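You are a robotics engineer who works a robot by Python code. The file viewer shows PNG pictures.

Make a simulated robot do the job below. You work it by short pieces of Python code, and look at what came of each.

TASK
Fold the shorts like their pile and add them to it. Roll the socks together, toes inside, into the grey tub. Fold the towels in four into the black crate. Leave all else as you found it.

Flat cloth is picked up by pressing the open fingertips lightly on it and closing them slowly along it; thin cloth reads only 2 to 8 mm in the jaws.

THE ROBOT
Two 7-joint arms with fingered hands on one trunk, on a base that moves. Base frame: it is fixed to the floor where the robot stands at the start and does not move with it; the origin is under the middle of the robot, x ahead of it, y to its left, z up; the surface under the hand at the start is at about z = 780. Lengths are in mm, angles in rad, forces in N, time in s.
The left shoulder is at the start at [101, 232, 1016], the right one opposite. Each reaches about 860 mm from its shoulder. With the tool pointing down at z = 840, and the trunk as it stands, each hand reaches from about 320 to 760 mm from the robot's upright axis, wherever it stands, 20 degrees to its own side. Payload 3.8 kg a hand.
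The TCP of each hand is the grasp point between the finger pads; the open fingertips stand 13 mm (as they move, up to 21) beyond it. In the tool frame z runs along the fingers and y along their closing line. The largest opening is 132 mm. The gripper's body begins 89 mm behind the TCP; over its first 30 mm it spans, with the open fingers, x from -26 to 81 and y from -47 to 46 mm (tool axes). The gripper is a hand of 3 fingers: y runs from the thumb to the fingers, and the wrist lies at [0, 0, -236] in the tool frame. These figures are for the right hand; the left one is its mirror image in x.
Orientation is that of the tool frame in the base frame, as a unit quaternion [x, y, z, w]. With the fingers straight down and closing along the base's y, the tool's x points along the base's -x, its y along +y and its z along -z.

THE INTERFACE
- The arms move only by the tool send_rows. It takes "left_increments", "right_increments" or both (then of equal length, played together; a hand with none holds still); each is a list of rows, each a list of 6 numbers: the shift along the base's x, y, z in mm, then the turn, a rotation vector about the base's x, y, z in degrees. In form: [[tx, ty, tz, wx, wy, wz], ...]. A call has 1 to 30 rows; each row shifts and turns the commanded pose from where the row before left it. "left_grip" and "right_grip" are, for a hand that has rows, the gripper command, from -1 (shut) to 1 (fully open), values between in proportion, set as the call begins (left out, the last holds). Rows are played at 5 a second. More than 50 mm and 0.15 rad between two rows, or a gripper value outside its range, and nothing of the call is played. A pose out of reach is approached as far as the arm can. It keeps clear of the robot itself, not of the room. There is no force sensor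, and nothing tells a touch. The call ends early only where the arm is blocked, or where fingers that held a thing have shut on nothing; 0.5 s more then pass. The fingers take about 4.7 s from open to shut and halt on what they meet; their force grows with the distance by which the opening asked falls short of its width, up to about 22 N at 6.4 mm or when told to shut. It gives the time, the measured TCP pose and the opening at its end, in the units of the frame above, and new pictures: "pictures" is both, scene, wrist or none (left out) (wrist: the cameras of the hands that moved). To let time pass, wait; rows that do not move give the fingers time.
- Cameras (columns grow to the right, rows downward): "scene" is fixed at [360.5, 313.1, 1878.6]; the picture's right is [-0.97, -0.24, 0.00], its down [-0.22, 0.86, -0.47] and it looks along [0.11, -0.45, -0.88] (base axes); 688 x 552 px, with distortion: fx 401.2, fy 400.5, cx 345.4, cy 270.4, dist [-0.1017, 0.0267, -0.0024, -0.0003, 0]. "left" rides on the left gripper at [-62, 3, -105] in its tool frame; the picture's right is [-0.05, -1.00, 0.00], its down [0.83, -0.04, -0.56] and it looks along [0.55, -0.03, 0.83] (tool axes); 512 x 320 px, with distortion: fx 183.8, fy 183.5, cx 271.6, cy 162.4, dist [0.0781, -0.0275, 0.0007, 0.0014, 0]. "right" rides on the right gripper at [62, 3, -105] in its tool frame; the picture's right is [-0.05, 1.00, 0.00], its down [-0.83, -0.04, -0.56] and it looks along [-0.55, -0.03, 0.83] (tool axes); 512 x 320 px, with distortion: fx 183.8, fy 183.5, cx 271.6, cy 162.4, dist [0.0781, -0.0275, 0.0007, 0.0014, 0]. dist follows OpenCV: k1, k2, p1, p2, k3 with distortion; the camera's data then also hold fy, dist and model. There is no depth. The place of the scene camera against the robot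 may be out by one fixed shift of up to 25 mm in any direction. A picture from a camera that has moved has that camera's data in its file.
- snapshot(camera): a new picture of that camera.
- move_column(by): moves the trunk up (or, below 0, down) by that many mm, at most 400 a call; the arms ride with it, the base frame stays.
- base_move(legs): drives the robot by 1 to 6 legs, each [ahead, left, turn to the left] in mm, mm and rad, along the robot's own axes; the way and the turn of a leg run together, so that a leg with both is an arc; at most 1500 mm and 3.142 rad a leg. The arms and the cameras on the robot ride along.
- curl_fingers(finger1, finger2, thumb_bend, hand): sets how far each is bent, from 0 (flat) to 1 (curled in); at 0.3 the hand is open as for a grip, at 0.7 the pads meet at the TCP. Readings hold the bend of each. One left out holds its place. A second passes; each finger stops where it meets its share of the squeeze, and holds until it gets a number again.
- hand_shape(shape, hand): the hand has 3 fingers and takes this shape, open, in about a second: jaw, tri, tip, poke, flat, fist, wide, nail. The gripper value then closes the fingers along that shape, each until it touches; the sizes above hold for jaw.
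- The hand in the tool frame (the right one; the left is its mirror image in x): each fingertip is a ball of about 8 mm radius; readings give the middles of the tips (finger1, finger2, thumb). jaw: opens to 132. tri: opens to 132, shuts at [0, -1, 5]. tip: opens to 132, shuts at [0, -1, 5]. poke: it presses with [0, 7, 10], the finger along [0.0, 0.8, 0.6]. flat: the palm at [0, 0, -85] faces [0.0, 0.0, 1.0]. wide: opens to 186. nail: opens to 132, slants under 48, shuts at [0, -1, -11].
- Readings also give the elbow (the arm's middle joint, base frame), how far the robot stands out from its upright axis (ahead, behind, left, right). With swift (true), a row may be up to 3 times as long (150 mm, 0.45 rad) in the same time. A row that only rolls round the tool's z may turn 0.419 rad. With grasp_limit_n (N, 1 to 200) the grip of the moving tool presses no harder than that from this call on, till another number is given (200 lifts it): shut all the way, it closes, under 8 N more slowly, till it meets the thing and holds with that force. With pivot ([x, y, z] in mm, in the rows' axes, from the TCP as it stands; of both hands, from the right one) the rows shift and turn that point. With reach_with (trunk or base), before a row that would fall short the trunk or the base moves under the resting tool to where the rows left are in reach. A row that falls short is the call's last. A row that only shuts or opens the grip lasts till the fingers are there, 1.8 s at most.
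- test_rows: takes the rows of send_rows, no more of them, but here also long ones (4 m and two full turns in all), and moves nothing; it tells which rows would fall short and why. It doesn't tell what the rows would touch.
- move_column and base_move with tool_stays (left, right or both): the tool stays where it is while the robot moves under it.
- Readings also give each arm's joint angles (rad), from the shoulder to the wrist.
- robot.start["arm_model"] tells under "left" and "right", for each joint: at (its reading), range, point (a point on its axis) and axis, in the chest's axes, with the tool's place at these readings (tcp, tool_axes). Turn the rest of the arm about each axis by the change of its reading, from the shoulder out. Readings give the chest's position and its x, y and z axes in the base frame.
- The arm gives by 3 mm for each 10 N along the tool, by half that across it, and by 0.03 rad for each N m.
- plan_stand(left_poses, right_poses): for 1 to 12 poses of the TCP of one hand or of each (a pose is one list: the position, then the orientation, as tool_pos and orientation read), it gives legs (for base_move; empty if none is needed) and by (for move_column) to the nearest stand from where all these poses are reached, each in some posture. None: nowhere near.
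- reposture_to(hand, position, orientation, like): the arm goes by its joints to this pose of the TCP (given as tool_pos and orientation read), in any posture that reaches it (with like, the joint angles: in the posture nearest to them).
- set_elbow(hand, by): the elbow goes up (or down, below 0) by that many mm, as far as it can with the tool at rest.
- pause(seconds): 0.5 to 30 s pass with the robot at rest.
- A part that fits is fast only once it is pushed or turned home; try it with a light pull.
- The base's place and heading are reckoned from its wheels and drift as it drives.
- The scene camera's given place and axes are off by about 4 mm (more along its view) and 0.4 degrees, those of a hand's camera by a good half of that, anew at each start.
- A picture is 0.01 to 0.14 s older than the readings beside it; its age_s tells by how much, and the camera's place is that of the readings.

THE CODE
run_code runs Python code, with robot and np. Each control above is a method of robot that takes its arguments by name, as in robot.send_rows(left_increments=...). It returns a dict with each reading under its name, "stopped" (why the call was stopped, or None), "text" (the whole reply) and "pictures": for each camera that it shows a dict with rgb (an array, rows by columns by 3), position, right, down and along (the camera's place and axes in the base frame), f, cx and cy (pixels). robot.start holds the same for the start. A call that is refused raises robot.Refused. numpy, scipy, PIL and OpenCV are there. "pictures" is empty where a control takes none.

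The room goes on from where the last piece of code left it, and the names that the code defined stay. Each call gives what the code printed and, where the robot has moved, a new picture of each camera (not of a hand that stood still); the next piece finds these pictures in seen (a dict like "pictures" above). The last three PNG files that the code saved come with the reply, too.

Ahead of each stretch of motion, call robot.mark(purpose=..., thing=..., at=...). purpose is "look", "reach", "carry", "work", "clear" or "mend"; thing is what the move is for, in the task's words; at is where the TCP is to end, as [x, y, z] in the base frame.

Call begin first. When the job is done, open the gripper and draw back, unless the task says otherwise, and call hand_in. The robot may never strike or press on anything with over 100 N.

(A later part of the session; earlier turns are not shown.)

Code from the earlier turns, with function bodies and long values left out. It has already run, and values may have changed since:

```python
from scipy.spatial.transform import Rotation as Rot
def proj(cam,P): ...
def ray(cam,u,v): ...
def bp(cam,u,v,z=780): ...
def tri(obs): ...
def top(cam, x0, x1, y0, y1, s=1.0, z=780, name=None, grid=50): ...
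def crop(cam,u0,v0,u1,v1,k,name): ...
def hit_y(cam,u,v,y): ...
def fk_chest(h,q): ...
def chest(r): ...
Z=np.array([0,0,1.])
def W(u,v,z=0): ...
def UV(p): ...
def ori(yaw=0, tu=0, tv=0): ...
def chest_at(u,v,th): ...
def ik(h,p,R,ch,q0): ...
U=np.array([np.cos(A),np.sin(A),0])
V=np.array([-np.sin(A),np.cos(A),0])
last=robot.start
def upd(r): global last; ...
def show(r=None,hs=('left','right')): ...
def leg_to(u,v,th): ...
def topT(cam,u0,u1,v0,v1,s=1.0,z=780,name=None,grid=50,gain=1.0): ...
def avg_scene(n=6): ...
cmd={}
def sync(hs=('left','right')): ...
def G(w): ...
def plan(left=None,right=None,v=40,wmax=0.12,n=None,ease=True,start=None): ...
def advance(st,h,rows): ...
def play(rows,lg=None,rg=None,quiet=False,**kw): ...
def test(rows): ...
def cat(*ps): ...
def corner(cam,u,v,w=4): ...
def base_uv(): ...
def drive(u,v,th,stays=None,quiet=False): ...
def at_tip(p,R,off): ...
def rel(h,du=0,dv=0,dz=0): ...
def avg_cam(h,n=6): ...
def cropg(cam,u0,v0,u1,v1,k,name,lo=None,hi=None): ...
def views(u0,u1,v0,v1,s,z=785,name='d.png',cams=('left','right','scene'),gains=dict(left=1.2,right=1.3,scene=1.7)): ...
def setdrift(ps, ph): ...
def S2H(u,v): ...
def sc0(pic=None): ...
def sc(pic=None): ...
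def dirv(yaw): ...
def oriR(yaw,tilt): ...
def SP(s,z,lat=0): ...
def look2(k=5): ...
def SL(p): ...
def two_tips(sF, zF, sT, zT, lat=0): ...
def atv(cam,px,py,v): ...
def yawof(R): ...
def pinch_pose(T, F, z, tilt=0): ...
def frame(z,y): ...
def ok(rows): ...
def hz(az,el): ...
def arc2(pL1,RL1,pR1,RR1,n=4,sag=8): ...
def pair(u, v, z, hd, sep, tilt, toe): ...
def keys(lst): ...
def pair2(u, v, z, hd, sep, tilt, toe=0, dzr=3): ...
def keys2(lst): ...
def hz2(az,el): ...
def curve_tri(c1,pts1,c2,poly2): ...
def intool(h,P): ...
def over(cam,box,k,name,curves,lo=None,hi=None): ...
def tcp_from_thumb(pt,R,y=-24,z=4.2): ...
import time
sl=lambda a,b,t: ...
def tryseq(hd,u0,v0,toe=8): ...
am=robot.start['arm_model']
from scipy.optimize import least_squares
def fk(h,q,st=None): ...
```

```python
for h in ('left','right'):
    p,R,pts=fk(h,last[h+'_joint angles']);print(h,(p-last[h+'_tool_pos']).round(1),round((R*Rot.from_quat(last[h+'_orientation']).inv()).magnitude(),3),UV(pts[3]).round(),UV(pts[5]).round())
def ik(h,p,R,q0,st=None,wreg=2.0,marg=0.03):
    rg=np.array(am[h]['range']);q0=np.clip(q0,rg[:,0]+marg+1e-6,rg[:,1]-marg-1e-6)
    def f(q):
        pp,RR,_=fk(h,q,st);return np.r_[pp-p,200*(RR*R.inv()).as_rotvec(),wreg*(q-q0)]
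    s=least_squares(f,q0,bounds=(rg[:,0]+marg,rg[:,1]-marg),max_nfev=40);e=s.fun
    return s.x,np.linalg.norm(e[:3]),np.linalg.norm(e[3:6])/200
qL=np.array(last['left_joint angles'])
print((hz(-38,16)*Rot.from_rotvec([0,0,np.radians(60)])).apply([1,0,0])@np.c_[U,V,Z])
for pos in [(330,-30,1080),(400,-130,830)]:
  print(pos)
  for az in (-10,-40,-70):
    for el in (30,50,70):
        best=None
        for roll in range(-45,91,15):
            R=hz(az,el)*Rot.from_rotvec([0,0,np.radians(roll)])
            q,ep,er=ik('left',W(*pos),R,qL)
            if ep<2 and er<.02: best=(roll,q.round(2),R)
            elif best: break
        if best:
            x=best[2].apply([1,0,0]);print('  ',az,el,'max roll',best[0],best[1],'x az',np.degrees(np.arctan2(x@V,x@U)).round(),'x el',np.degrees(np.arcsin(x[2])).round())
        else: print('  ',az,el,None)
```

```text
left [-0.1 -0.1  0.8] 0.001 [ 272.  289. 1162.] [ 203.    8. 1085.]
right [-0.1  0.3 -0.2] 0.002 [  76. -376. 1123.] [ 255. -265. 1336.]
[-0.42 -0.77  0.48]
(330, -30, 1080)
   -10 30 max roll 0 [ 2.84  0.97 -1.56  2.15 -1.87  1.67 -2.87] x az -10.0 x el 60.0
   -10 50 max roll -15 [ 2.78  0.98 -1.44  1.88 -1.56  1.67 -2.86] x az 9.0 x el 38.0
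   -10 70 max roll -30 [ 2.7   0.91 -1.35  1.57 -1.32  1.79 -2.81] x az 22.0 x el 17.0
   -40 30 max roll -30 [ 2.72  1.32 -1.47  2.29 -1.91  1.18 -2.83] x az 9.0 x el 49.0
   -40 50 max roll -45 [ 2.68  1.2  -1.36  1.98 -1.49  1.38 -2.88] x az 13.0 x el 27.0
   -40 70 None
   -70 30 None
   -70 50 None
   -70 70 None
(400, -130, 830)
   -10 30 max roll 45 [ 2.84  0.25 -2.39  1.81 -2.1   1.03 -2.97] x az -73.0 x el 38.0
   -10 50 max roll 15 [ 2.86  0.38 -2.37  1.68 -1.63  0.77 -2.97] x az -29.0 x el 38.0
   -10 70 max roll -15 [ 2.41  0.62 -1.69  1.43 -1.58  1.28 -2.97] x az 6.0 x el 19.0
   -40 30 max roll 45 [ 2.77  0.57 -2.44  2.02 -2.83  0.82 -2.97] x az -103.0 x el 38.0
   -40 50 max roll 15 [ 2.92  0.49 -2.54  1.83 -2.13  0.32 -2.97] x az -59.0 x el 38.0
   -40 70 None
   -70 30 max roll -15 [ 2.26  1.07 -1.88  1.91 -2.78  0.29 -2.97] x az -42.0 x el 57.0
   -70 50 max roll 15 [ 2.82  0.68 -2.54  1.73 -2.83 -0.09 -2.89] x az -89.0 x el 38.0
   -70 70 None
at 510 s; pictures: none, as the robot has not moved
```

```python
def hzr(az,el,roll): return hz(az,el)*Rot.from_rotvec([0,0,np.radians(roll)])
def tryseq2(hd,u0,v0,Lori,toe=8,sep=232):
    (pL1,_),(pR1,RR1)=pair2(u0,v0,1090,hd,sep,-55,toe)
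    RL1=hzr(*Lori[0])
    Lk,Rk=arc2(pL1,RL1,pR1,RR1,n=4,sag=8)
    rA=plan(left=Lk,right=Rk,v=38,wmax=.13)
    c,s=np.cos(np.radians(hd)),np.sin(np.radians(hd))
    K=[(0,1045,-55),(43,1029,-54),(93,1012,-52),(143,982,-50),(205,915,-45),(190,880,-42),(140,850,-38),(100,820,-35)]
    k=keys2([(u0+d*c,v0+d*s,z,hd,sep,t,toe) for d,z,t in K])
    ts=[.05,.12,.2,.35,.6,.75,.9,1]
    k['left']=[(p,hzr(*(np.array(Lori[0])*(1-t)+np.array(Lori[1])*t))) for (p,_),t in zip(k['left'],ts)]
    rB=plan(**k,v=40,start={'left':(pL1,RL1),'right':(pR1,RR1)})
    return rA,rB
for hd,u0,v0 in [(0,300,-170),(10,300,-200)]:
  for Lo in [((-15,20,5),(-10,35,35)),((-15,20,10),(-10,35,50)),((-10,10,20),(-5,30,60))]:
    rA,rB=tryseq2(hd,u0,v0,Lo)
    print(hd,u0,v0,Lo,len(rA['left']),len(rB['left']),ok(cat(rA,rB)))
```

```text
0 300 -170 ((-15, 20, 5), (-10, 35, 35)) 9 13 ok
0 300 -170 ((-15, 20, 10), (-10, 35, 50)) 9 13 ok
0 300 -170 ((-10, 10, 20), (-5, 30, 60)) 9 13 left hand would fall short: row 18 (row 18: joint 3, 7 at its end (1 is at the shoulder); short by 11.0 mm and 0.035 rad; another posture of the arm reaches the last pose
10 300 -200 ((-15, 20, 5), (-10, 35, 35)) 9 13 right hand would fall short: row 1, 2 (row 1: joint 7 at its end (1 is at the shoulder); short by 4.0 mm and 0.0 rad; another posture of the arm reaches the last pose; wi
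10 300 -200 ((-15, 20, 10), (-10, 35, 50)) 9 13 right hand would fall short: row 1, 2 (row 1: joint 7 at its end (1 is at the shoulder); short by 4.0 mm and 0.0 rad; another posture of the arm reaches the last pose; wi
10 300 -200 ((-10, 10, 20), (-5, 30, 60)) 9 13 right hand would fall short: row 1, 2 (row 1: joint 7 at its end (1 is at the shoulder); short by 4.0 mm and 0.0 rad; another posture of the arm reaches the last pose; wi
at 510 s; pictures: scene
```

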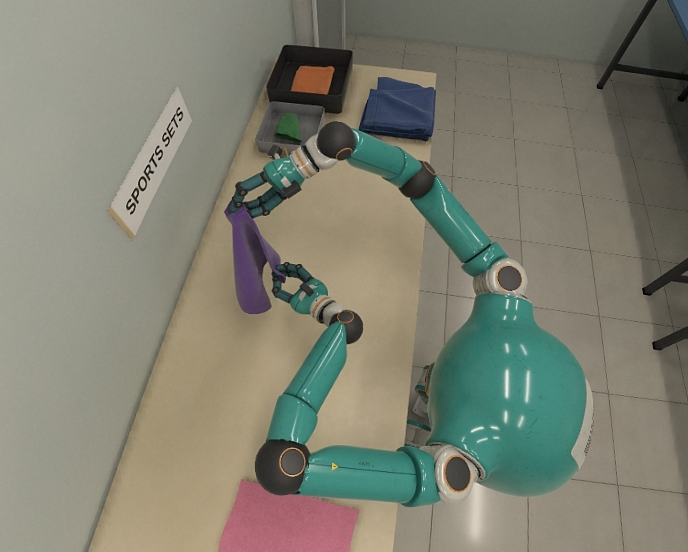

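```python
(pL1,_),(pR1,RR1)=pair2(300,-170,1095,0,216,-58,8)
pL1=pL1-10*Z;RL1=hzr(-15,22,12)
Lk,Rk=arc2(pL1,RL1,pR1,RR1,n=4,sag=8)
print([ (UV(a[0]).round(),UV(b[0]).round()) for a,b in zip(Lk,Rk)])
rA=plan(left=Lk,right=Rk,v=30,wmax=.11)
res=ok(rA);print(len(rA['left']),res)
if res=='ok':
    robot.mark(purpose='work',thing='towels',at=pL1.tolist())
    r=play(rA);time.sleep(2.5)
    Ds=avg_scene(6);L1=avg_cam('left',4);R1=avg_cam('right',4)
    cropg(Ds,230,170,400,340,6,'s0.png',lo=20,hi=180)
    print(UV(last['left_elbow']) if 'left_elbow' in last else [k for k in last])
```

```text
[(array([ 362., -113., 1035.]), array([ 410., -215., 1226.])), (array([ 341.,  -96., 1052.]), array([ 376., -254., 1194.])), (array([ 321.,  -79., 1068.]), array([ 339., -276., 1151.])), (array([ 300.,  -62., 1085.]), array([ 300., -278., 1098.]))]
10 ok
t=512.4 N=10 left uvz=[ 299.4  -63.  1085.3] err=[-0.6 -1.   0.3] [ 0.2 -0.3  0. ] w=0.0 q=[ 2.88  0.86 -1.58  2.22 -1.99  1.69 -2.96] tips=[[-12.0, 3.3, 6.9], [12.3, 4.3, 5.5], [0.9, -8.5, 4.3]]
t=512.4 N=10 right uvz=[ 300.4 -275.2 1097.1] err=[ 0.4  2.8 -0.9] [ 0.1  0.4 -1.9] w=0.0 q=[ 1.97  1.58 -0.66  2.12  1.45 -1.24 -2.4 ] tips=[[12.8, 6.4, 6.0], [-12.2, 4.6, 6.0], [-0.3, -7.0, 3.9]]
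[ 213.46  254.36 1246.2 ]
at 516 s; pictures: scene, right, left, s0.png
```

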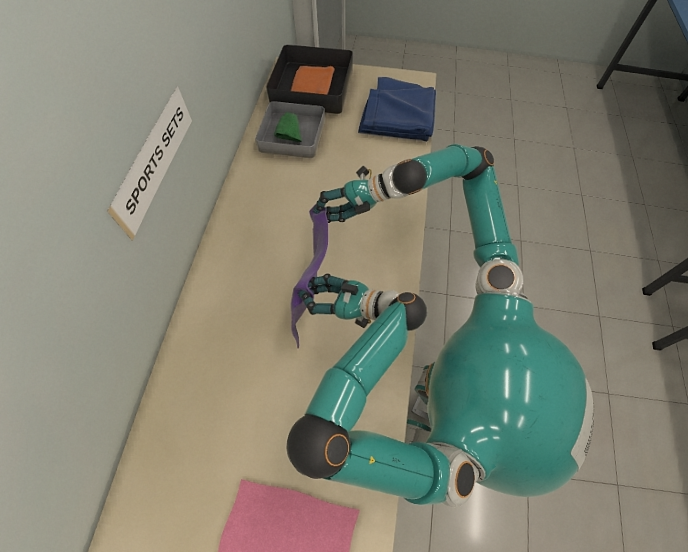

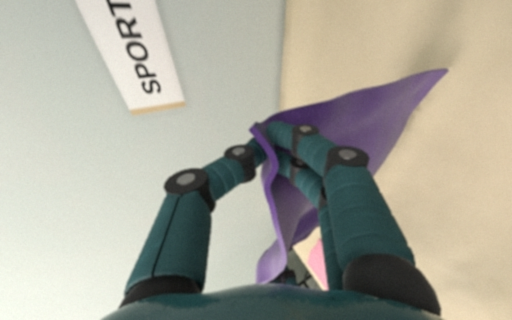

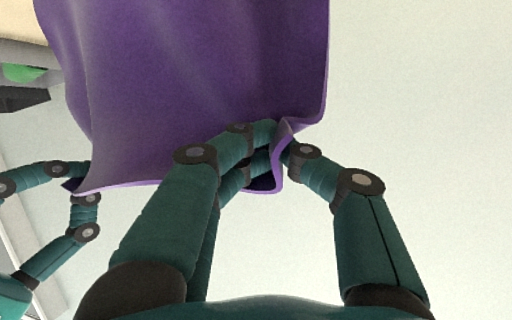

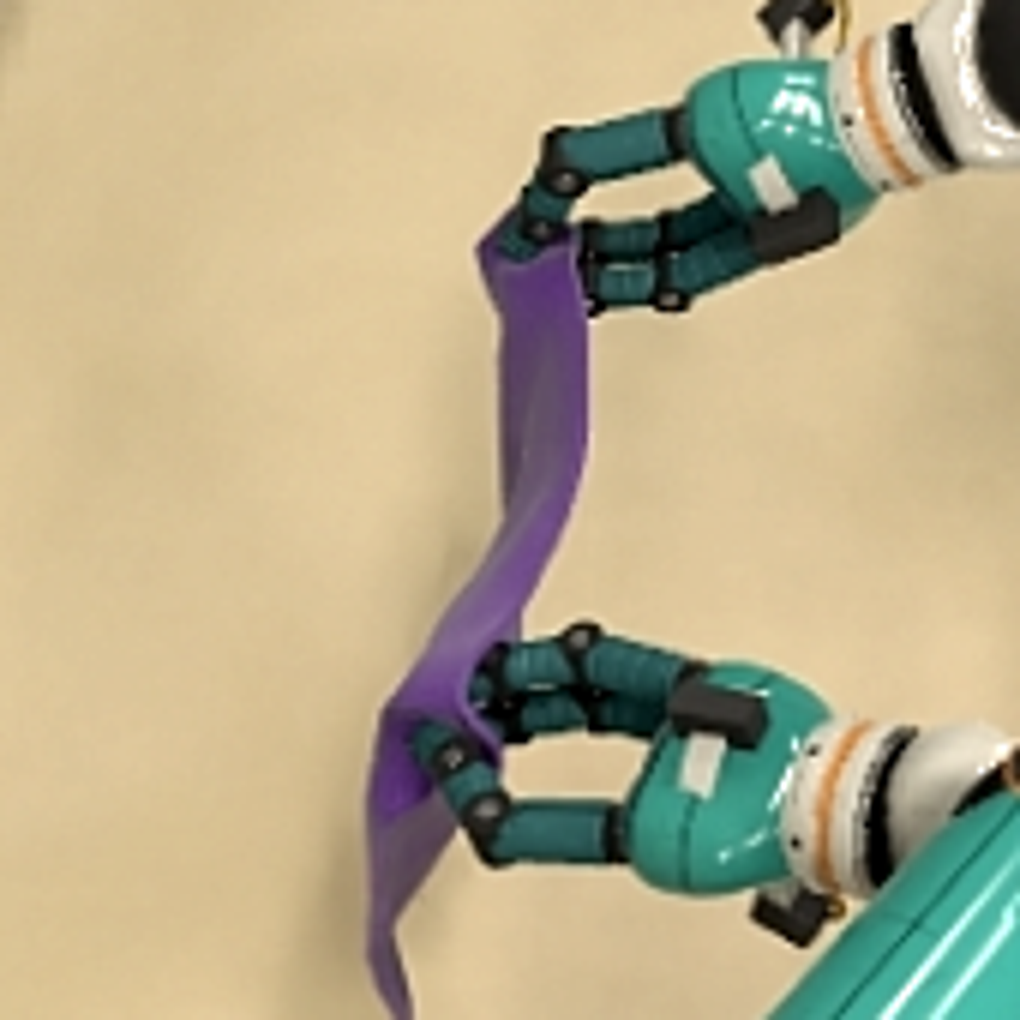

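```python
sync(('right',))
Ds=avg_scene(8);L1=avg_cam('left',4);R1=avg_cam('right',4)
cropg(Ds,260,190,380,360,6,'s0.png',lo=20,hi=180);cropg(L1,0,0,400,240,3,'l.png',lo=10,hi=220);cropg(R1,230,20,512,320,3,'r.png',lo=10,hi=220)
for z in (860,840,820,800):
    print(z,'B1',UV(bp(R1,448,69,z)).round(),'B2',UV(bp(Ds,298,347,z)).round())
print(UV(R1['position']),UV(L1['position']))
```

```text
860 B1 [ 309. -292.  860.] B2 [332.  -3. 860.]
840 B1 [ 315. -289.  840.] B2 [335.  -9. 840.]
820 B1 [ 321. -285.  820.] B2 [338. -15. 820.]
800 B1 [ 327. -281.  800.] B2 [341. -21. 800.]
[ 217.98 -347.23 1150.2 ] [ 186.63  -23.17 1067.1 ]
at 516 s; pictures: s0.png, l.png, r.png
```

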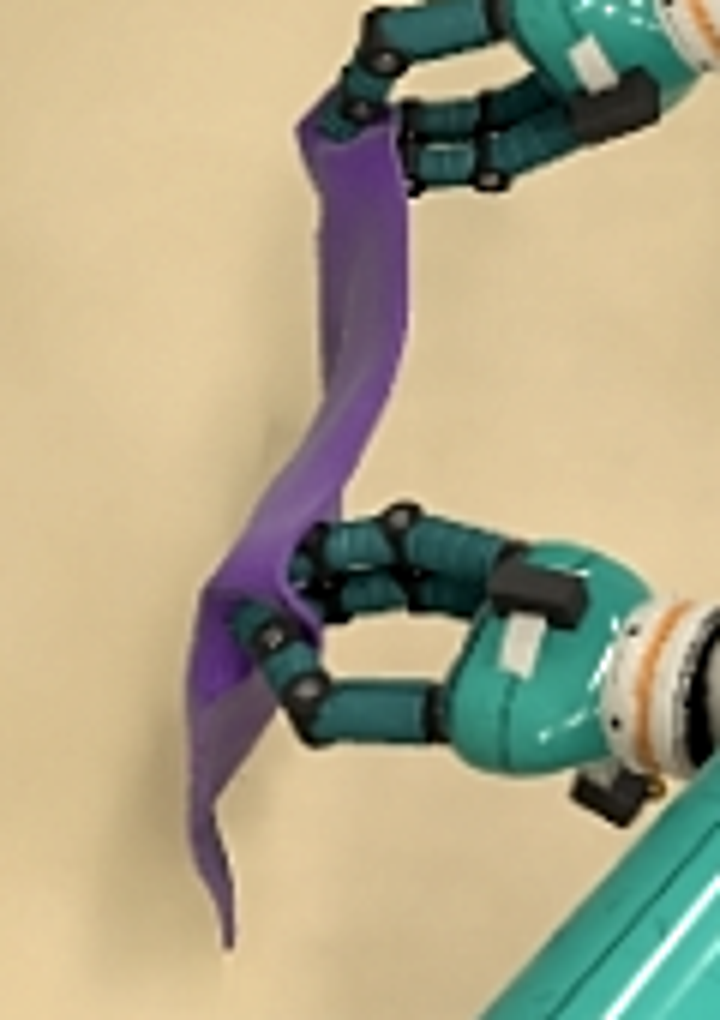

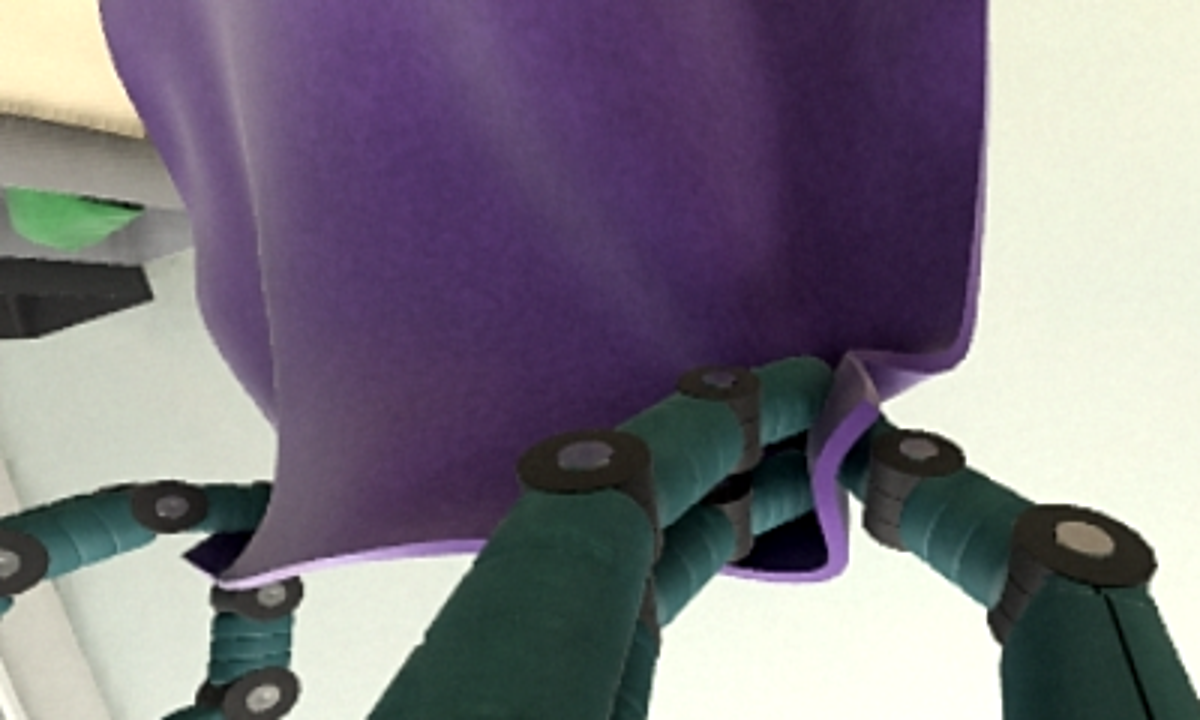

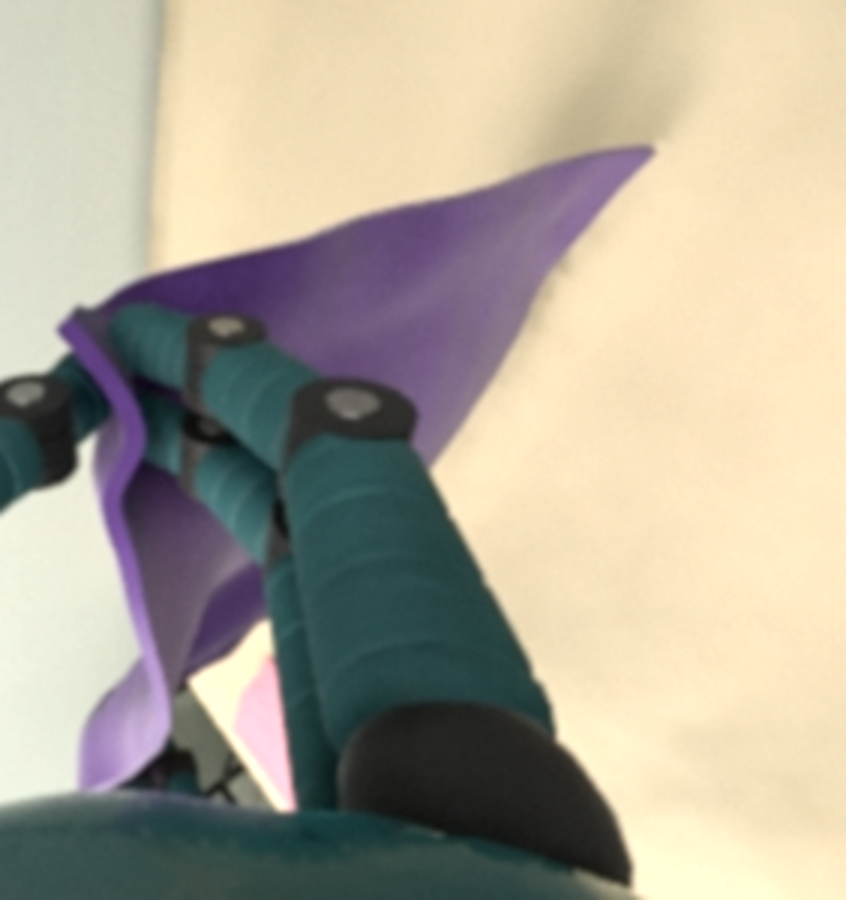

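```python
for z in (880,860,840,820,800):
    print(z,((proj(Ds,bp(R1,448,69,z))+.5-[260,190])*6).round(), proj(L1,bp(R1,448,69,z)).round())
p,e=tri([(R1,448,69),(Ds,312.8,230)]);print(UV(p).round(),e)
for h in ('left','right'):
    Rl=Rot.from_quat(last[h+'_orientation']);pl=np.array(last[h+'_tool_pos'])
    P=pl+Rl.apply(last[h+'_fingertips'][2]);print(h,((proj(Ds,P)+.5-[260,190])*6).round())
cropg(Ds,295,195,345,275,12,'s0.png',lo=30,hi=130)
```

```text
880 [386. 357.] [-99. -99.]
860 [374. 383.] [-99. -99.]
840 [362. 409.] [-99. -99.]
820 [351. 434.] [-99. -99.]
800 [341. 458.] [-99. -99.]
[ 309. -310.  940.] [24.6, 24.6]
left [259. 627.]
right [340. 118.]
at 516 s; pictures: s0.png
```

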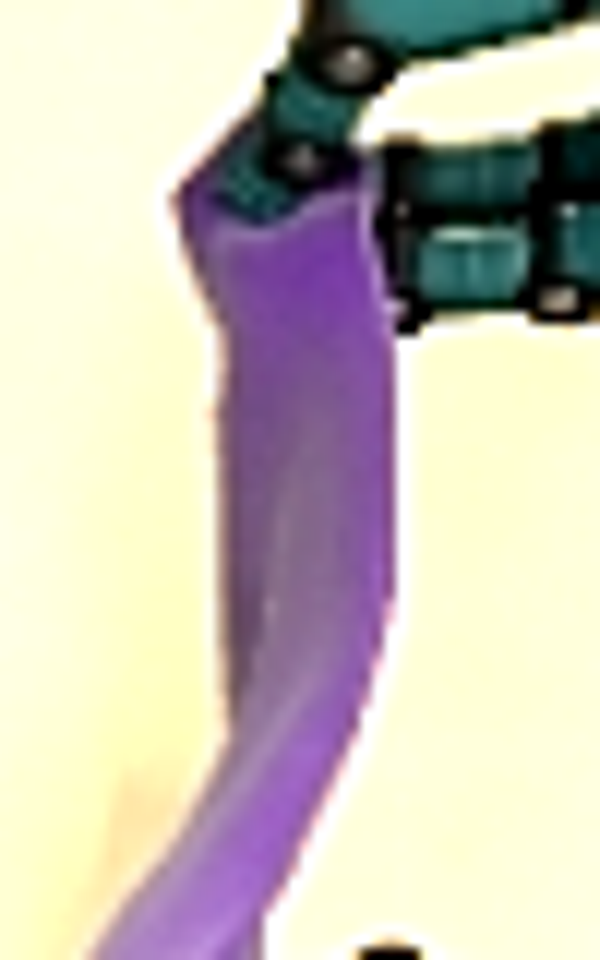

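```python
K=[(10,1066,-58,0),(50,1043,-57,.15),(100,1025,-55,.35),(148,996,-52,.6),(188,952,-48,1)]
Lk=[];Rk=[]
for d,z,t,s in K:
    Rk.append((W(300+d,-275,z),oriR(98,t)))
    Lk.append((W(300+d,-63+5*s,z-11+3*s),hzr(*(np.array([-15,22,12])*(1-s)+np.array([-10,28,32])*s))))
rB=plan(left=Lk,right=Rk,v=47,n=7)
res=ok(rB);print(len(rB['left']),res,np.round(rB['right'][:,:3]))
if res=='ok':
    r=play(rB);time.sleep(1)
    Ds=avg_scene(6);L1=avg_cam('left',4);R1=avg_cam('right',4)
    cropg(Ds,220,190,380,360,6,'s0.png',lo=20,hi=180)
    print(UV(last['left_elbow']))
```

```text
7 left hand would fall short: row 6 (row 6: joint 1, 7 at its end (1 is at the shoulder); short by 32.0 mm and 0.087 rad; another posture of the arm reaches the last pose;  [[  5.   1. -22.]
 [ 26.   2. -24.]
 [ 44.   4. -17.]
 [ 42.   3. -18.]
 [ 37.   3. -26.]
 [ 23.   2. -25.]
 [ 10.   1. -13.]]
at 516 s; pictures: scene
```

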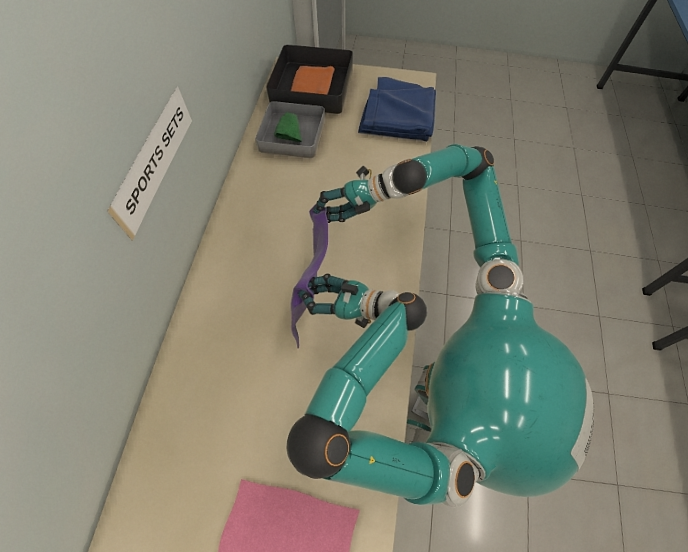

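```python
def laykeys(Lend):
    Lk=[];Rk=[]
    for d,z,t,s in K:
        Rk.append((W(300+d,-275,z),oriR(98,t)))
        Lk.append((W(300+d,-63+3*s,z-11+2*s),hzr(*(np.array([-15,22,12])*(1-s)+np.array(Lend)*s))))
    return Lk,Rk
def backkeys(Lend,Lfin,uf=400):
    K2=[(510,915,-45,.25),(495,880,-42,.5),((495+uf)/2,852,-38,.8),(uf,818,-35,1)]
    Lk=[];Rk=[]
    for u,z,t,s in K2:
        Rk.append((W(u,-275+10*s,z),oriR(98,t)))
        Lk.append((W(u,-60+20*s,z-8+12*s),hzr(*(np.array(Lend)*(1-s)+np.array(Lfin)*s))))
    return Lk,Rk
for Lend in [(-12,25,20),(-10,24,24),(-5,24,24)]:
    Lk,Rk=laykeys(Lend);rB=plan(left=Lk,right=Rk,v=47,n=7)
    for Lfin in [(-8,35,42),(-5,33,52)]:
        Lk2,Rk2=backkeys(Lend,Lfin);rC=plan(left=Lk2,right=Rk2,v=25,start={'left':Lk[-1],'right':Rk[-1]})
        print(Lend,Lfin,len(rC['left']),ok(cat(rB,rC)))
```

```text
(-12, 25, 20) (-8, 35, 42) 10 ok
(-12, 25, 20) (-5, 33, 52) 10 ok
(-10, 24, 24) (-8, 35, 42) 10 ok
(-10, 24, 24) (-5, 33, 52) 10 ok
(-5, 24, 24) (-8, 35, 42) 10 ok
(-5, 24, 24) (-5, 33, 52) 10 ok
at 516 s; pictures: scene
```

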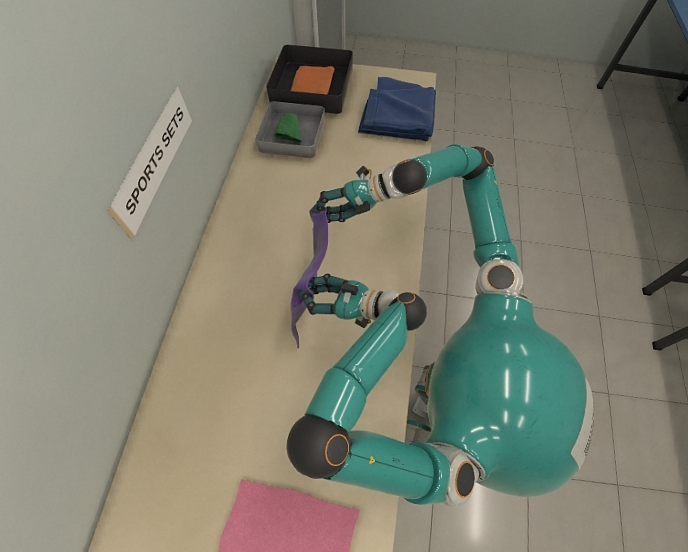

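```python
Lend=(-8,24,22)
Lk,Rk=laykeys(Lend);rB=plan(left=Lk,right=Rk,v=47,n=7)
res=ok(rB);print(res)
if res=='ok':
    r=play(rB);time.sleep(1)
    Ds=avg_scene(6);L1=avg_cam('left',4);R1=avg_cam('right',4)
    cropg(Ds,220,190,380,360,6,'s0.png',lo=20,hi=180)
    print(UV(last['left_elbow']))
```

```text
ok
t=518.2 N=7 left uvz=[488.  -61.7 943. ] err=[-0.  -1.7  0. ] [-0.   0.1 -0.2] w=0.0 q=[ 2.71  0.78 -2.11  1.86 -2.31  1.24 -3.01] tips=[[-12.0, 3.3, 6.9], [11.8, 3.9, 5.7], [0.9, -8.5, 4.3]]
t=518.2 N=7 right uvz=[ 488.9 -274.5  951.8] err=[ 0.9  0.5 -0.2] [-0.   0.  -0.1] w=0.0 q=[ 1.94  1.08 -0.94  1.49  1.23 -1.1  -2.69] tips=[[12.8, 6.4, 6.0], [-12.2, 4.6, 6.0], [-0.3, -7.0, 3.9]]
[ 252.29  225.08 1192.1 ]
at 519 s; pictures: scene, right, left, s0.png
```

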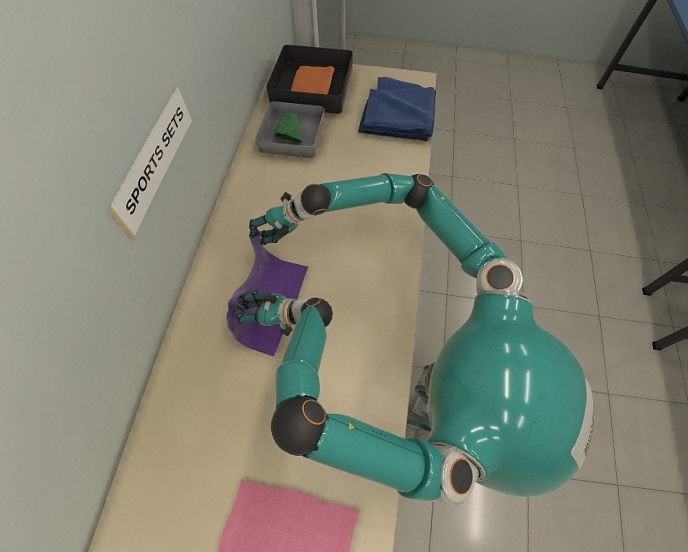

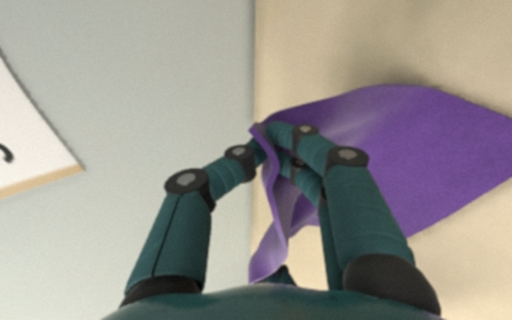

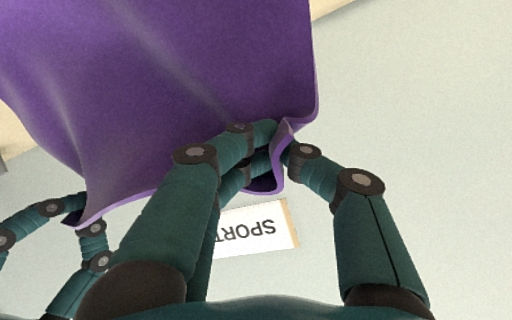

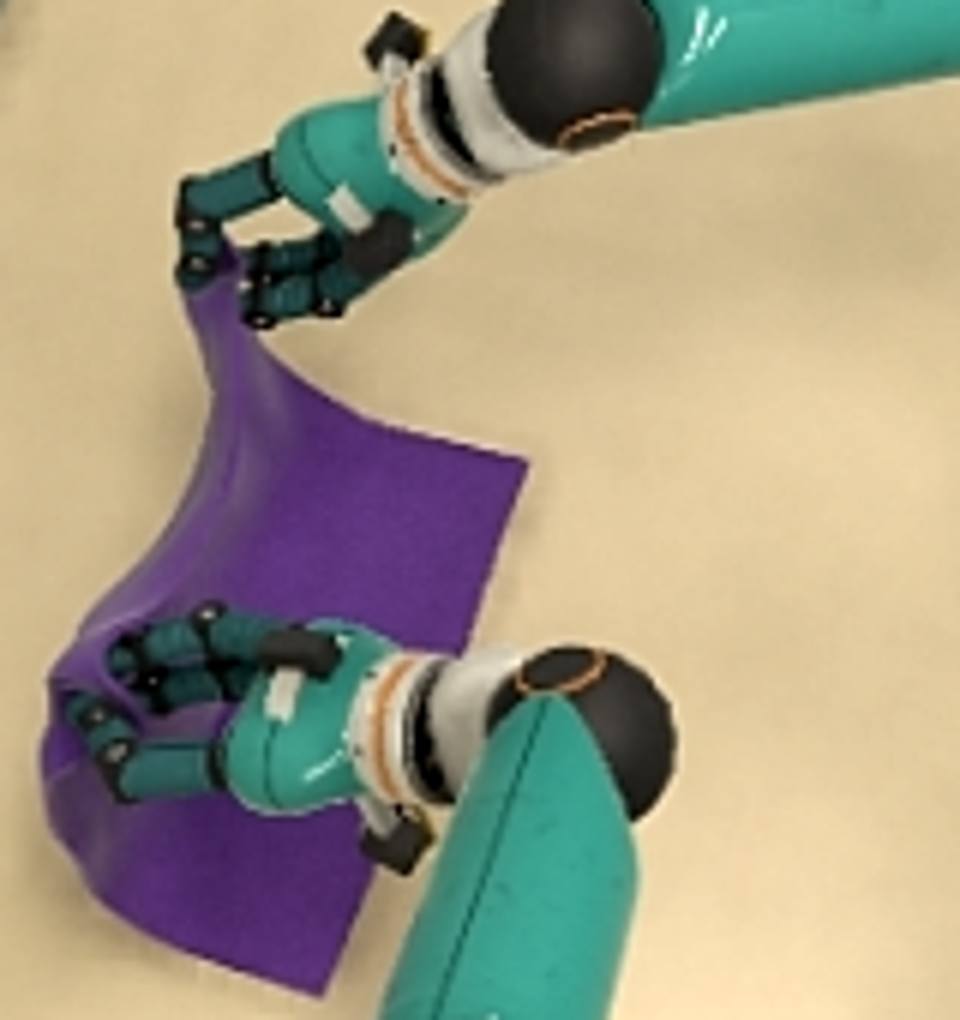

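```python
for px in [(307.5,266.5),(273,355.7),(281,259.5),(245,345)]:
    print(px,UV(bp(Ds,*px,783)).round())
cropg(R1,340,60,512,260,5,'r.png',lo=10,hi=220)
im=R1['rgb'].astype(int);m=(im[...,2]-im[...,1])>15
e1=[(x,np.where(m[60:140,x])[0].min()+60-.5) for x in range(440,511,10)]
e2=[(x,np.where(m[150:260,x])[0].max()+150+.5) for x in range(420,511,15)]
print([UV(bp(R1,*p,783)).round()[:2].tolist() for p in e1]);print([UV(bp(R1,*p,783)).round()[:2].tolist() for p in e2])
im=L1['rgb'].astype(int);m=(im[...,2]-im[...,1])>15
print([UV(bp(L1,np.where(m[y,250:350])[0].max()+250.5,y,783)).round()[:2].tolist() for y in (0,5,10)])
```

```text
(307.5, 266.5) [ 356. -285.  783.]
(273, 355.7) [410.   7. 783.]
(281, 259.5) [ 443. -300.  783.]
(245, 345) [495. -14. 783.]
[[447.0, -292.0], [439.0, -291.0], [431.0, -290.0], [423.0, -288.0], [416.0, -287.0], [409.0, -286.0], [402.0, -285.0], [396.0, -284.0]]
[[385.0, -132.0], [381.0, -155.0], [377.0, -175.0], [374.0, -194.0], [373.0, -211.0], [370.0, -226.0], [368.0, -239.0]]
[[662.0, -11.0], [674.0, -11.0], [685.0, -11.0]]
at 519 s; pictures: r.png
```

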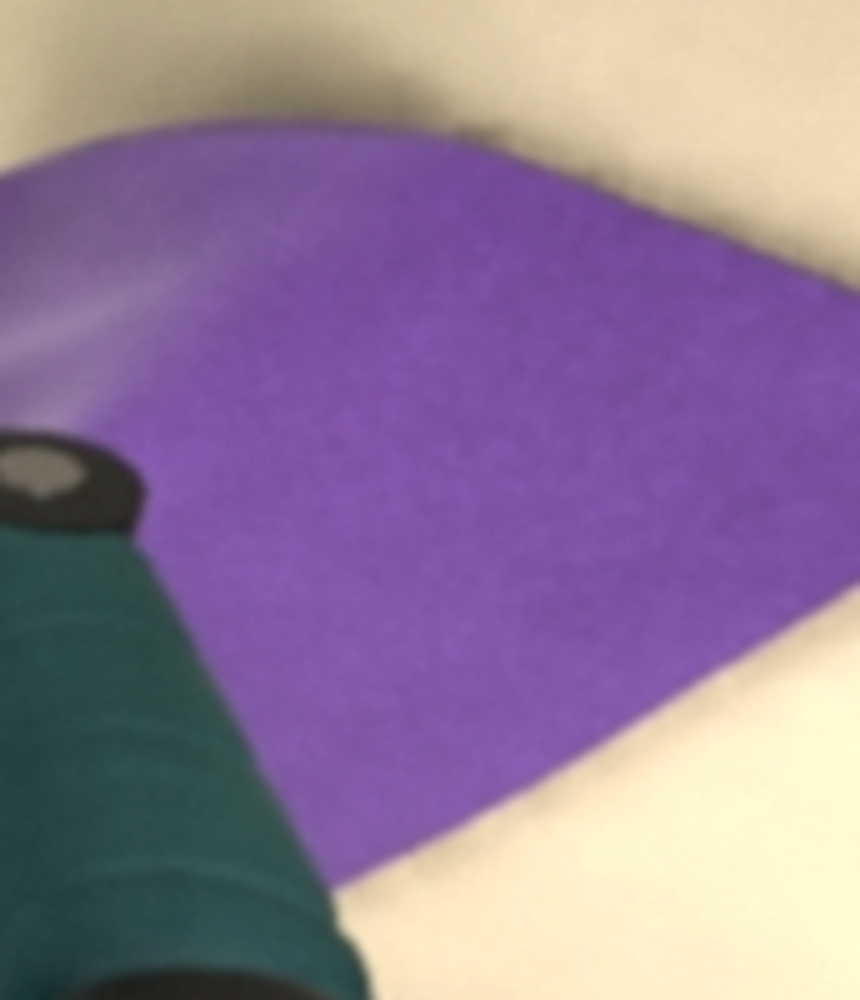

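```python
def backkeys2(Lfin):
    KR=[((500,-274,918),96,-45),((478,-268,880),93,-42),((436,-259,845),90,-38),((396,-251,817),88,-35)]
    KL=[((540,-58,917),.2),((522,-50,882),.5),((481,-38,848),.8),((441,-28,822),1)]
    Rk=[(W(*p),oriR(y,t)) for p,y,t in KR]
    Lk=[(W(*p),hzr(*(np.array(Lend)*(1-s)+np.array(Lfin)*s))) for p,s in KL]
    for a,b in zip(Lk,Rk): print(round(np.linalg.norm(a[0]-b[0])),end=' ')
    return Lk,Rk
for Lfin in [(-12,35,45),(-10,33,52),(-8,33,58)]:
    Lk2,Rk2=backkeys2(Lfin);rC=plan(left=Lk2,right=Rk2,v=22)
    print(Lfin,len(rC['left']),ok(rC))
    R=Lk2[-1][1];p=Lk2[-1][0]
    print('   cam z',[(p+R.apply(x))[2].round() for x in ([-81,0,-105],[-81,20,-90],[-12,45,-35],[-12,28,-15],[-12,8,5],[-26,47,-89])])
    q,ep,er=ik('left',p,R,np.array(last['left_joint angles']));print('   ',q.round(2),ep,UV(fk('left',q)[2][3]).round())
```

```text
220 222 226 228 (-12, 35, 45) 11 ok
   cam z [np.float64(835.0), np.float64(815.0), np.float64(809.0), np.float64(807.0), np.float64(808.0), np.float64(831.0)]
    [ 2.82  0.57 -2.51  2.03 -2.37  0.93 -2.97] 0.011537034299827999 [ 224.  169. 1211.]
220 222 226 228 (-10, 33, 52) 11 ok
   cam z [np.float64(837.0), np.float64(816.0), np.float64(805.0), np.float64(805.0), np.float64(808.0), np.float64(826.0)]
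    [ 2.83  0.5  -2.54  2.04 -2.39  0.99 -2.97] 2.387011545270515 [ 218.  150. 1208.]
220 222 226 228 (-8, 33, 58) 11 left hand would fall short: row 6, 8 (row 6: joint 3, 7 at its end (1 is at the shoulder); short by 8.0 mm and 0.052 rad; another posture of the arm reaches the last pose
   cam z [np.float64(843.0), np.float64(821.0), np.float64(804.0), np.float64(805.0), np.float64(808.0), np.float64(825.0)]
    [ 2.82  0.47 -2.54  2.05 -2.39  1.05 -2.97] 7.623142297290672 [ 216.  140. 1203.]
at 519 s; pictures: scene
```

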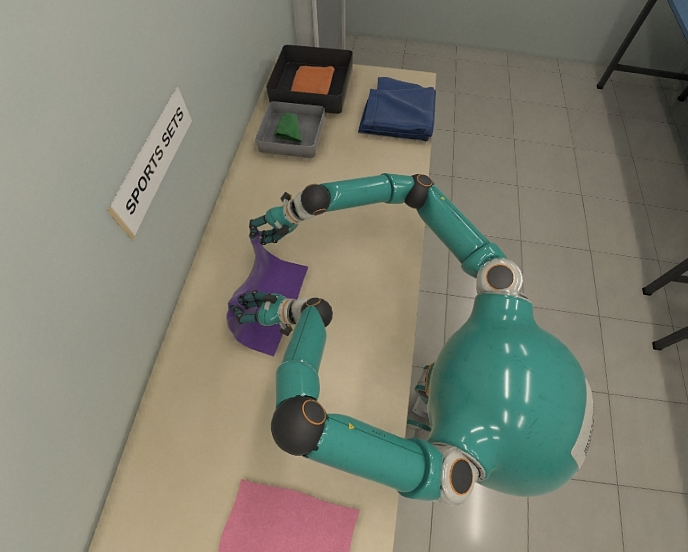

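```python
Lk2,Rk2=backkeys2((-10,33,51));rC=plan(left=Lk2,right=Rk2,v=22)
res=ok(rC);print(res)
if res=='ok':
    robot.mark(purpose='work',thing='towels',at=Lk2[-1][0].tolist())
    r=play(rC);time.sleep(.5)
    Ds=avg_scene(6);L1=avg_cam('left',4);R1=avg_cam('right',4)
    cropg(Ds,210,220,360,380,6,'s0.png',lo=20,hi=180);cropg(R1,130,0,512,320,3,'r.png',lo=10,hi=220);cropg(L1,0,0,400,320,3,'l.png',lo=10,hi=220)
```

```text
220 222 226 228 ok
t=521.4 N=11 left uvz=[440.5 -29.5 821.9] err=[-0.5 -1.5 -0.1] [-0.3 -0.1  0.1] w=0.0 q=[ 2.83  0.51 -2.53  2.02 -2.35  0.97 -3.  ] tips=[[-12.0, 3.3, 6.9], [11.8, 3.9, 5.7], [0.9, -8.5, 4.3]]
t=521.4 N=11 right uvz=[ 396.4 -251.1  817.2] err=[ 0.4 -0.1  0.2] [-0.3  0.2  0.2] w=0.0 q=[ 1.78  1.13 -1.04  1.84  1.07 -1.27 -2.25] tips=[[12.8, 6.4, 6.0], [-12.2, 4.6, 6.0], [-0.3, -7.0, 3.9]]
at 521 s; pictures: scene, right, left, s0.png, r.png, l.png
```

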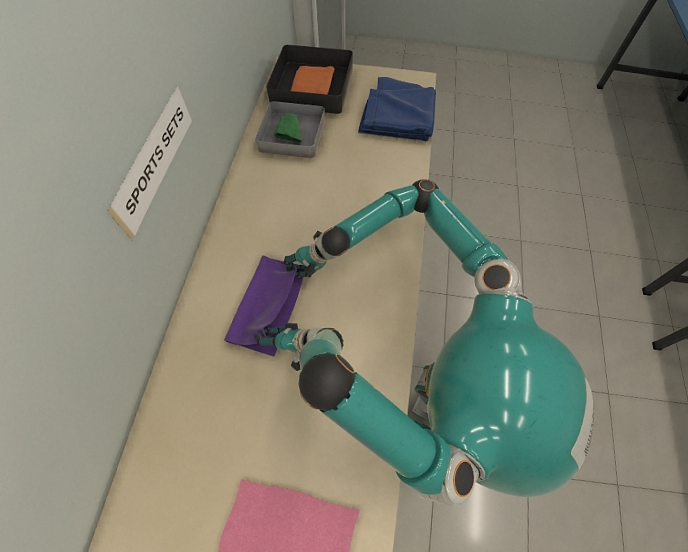

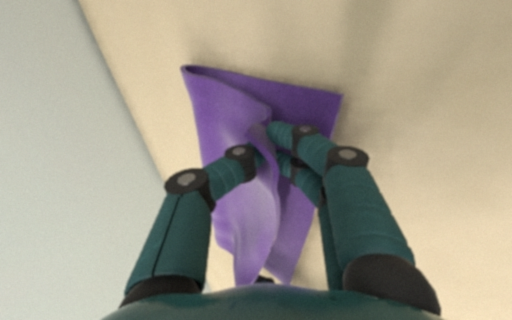

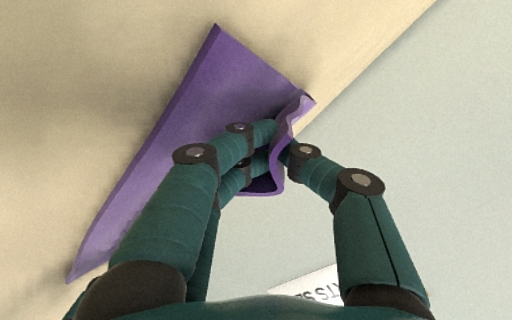

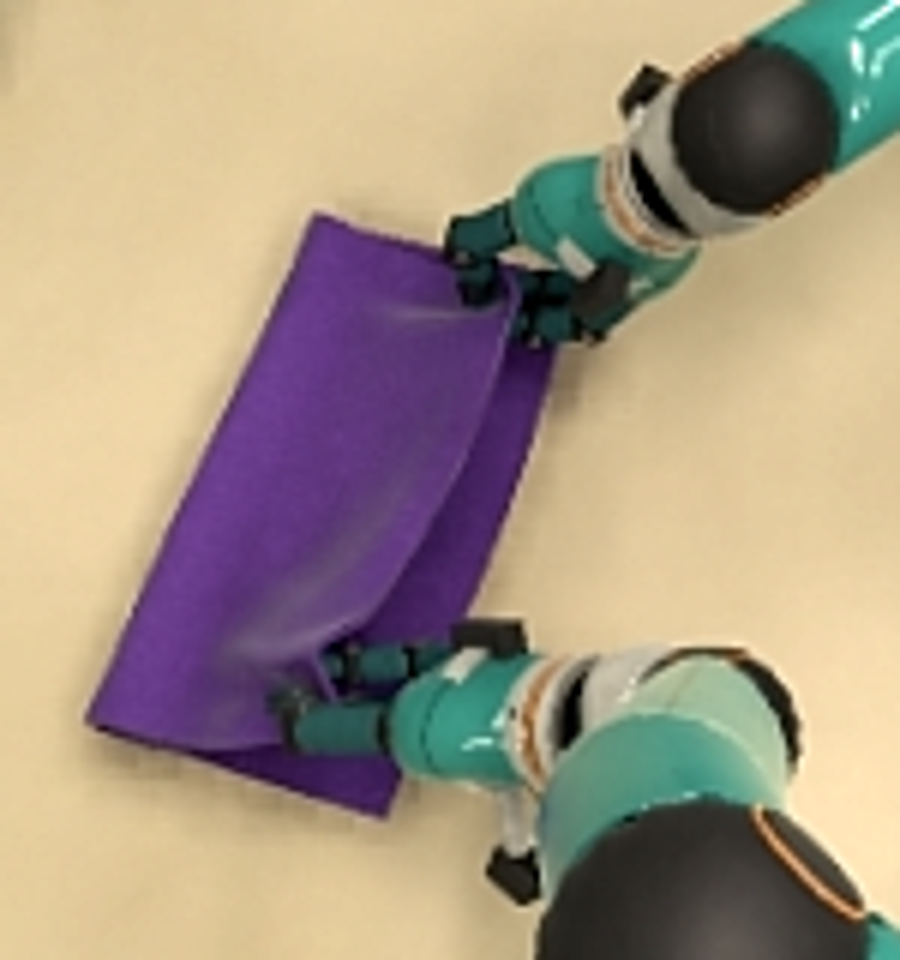

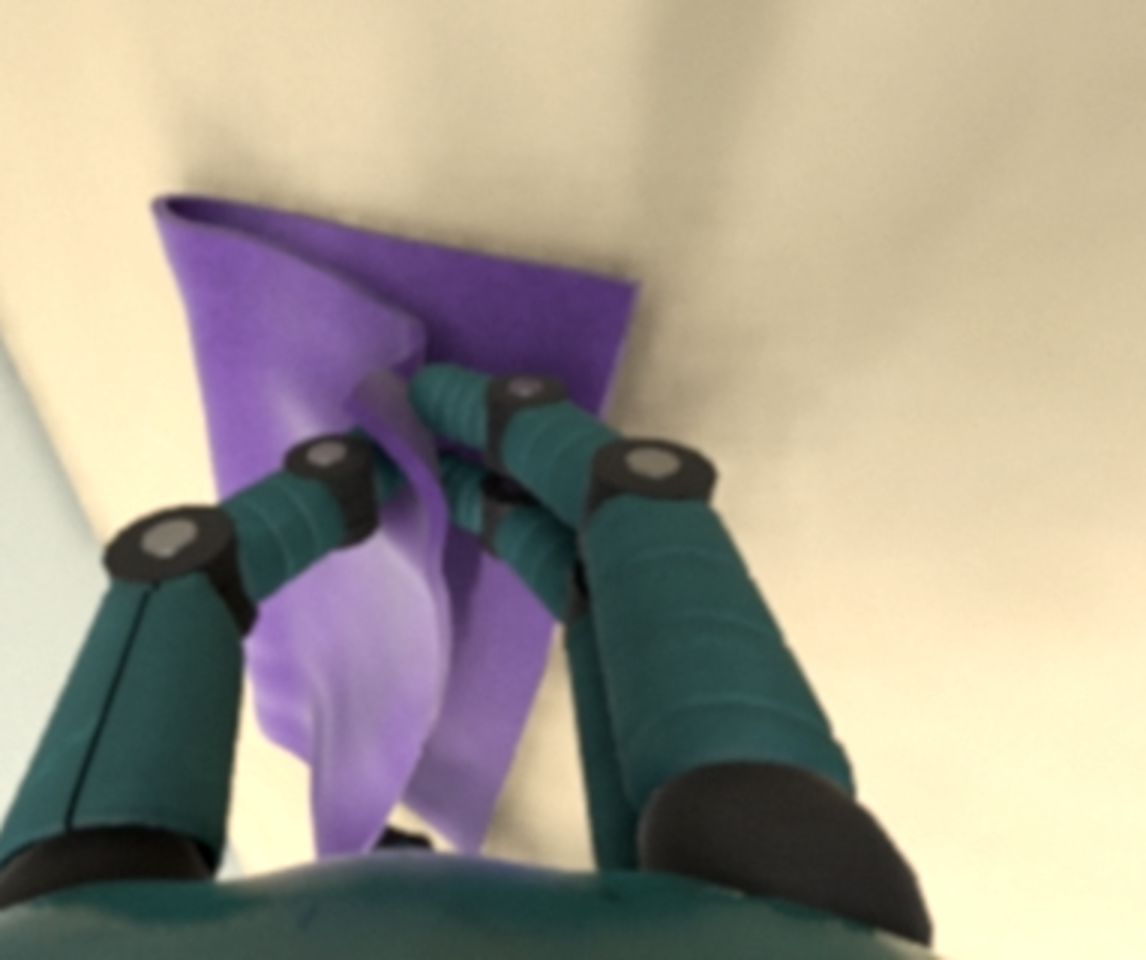

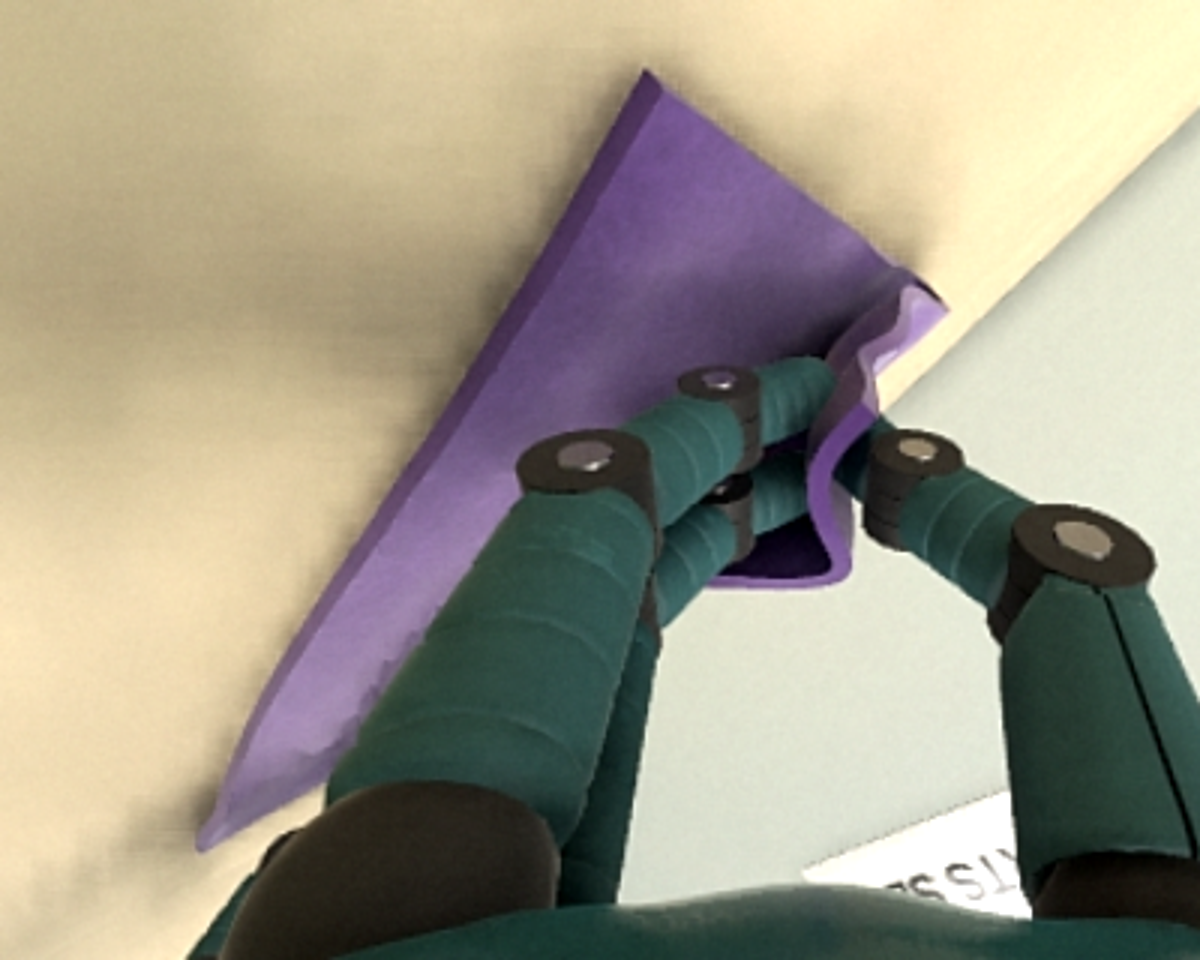

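```python
B1=bp(R1,342.5,94,785);F1=bp(R1,181.5,67,790);B2=bp(L1,216,25,783);
F2=bp(Ds,224.3,339.7,790);B2s=bp(Ds,274.3,356,783);F1s=bp(Ds,262,255.5,790)
print('B1',UV(B1).round(),'F1',UV(F1).round(),'B2',UV(B2).round(),'B1 from L',UV(bp(L1,67,283,783)).round())
print('scene F1',UV(F1s).round(),'F2',UV(F2).round(),'B2',UV(B2s).round())
print('lower lens',np.linalg.norm(F1-B1),np.linalg.norm(F2-B2s),'width',np.linalg.norm(B1-B2),np.linalg.norm(F1s-F2))
for h,F in (('right',F1),('left',F2+(B2-B2s))):
    R=Rot.from_quat(last[h+'_orientation']);g=np.array(last[h+'_tool_pos'])+R.apply([0,-1,6])
    print(h,UV(g).round(),'fold->grip',(UV(g)-UV(F)).round())
```

```text
B1 [ 365. -283.  785.] F1 [ 512. -299.  790.] B2 [400.  13. 783.] B1 from L [ 360. -262.  783.]
scene F1 [ 504. -304.  790.] F2 [555. -20. 790.] B2 [406.   8. 783.]
lower lens 148.2713620655283 152.3615255718986 width 297.9207269819075 288.84214197035254
right [ 401. -251.  813.] fold->grip [-112.   47.   23.]
left [446. -30. 819.] fold->grip [-103.  -15.   29.]
at 521 s; pictures: none, as the robot has not moved
```

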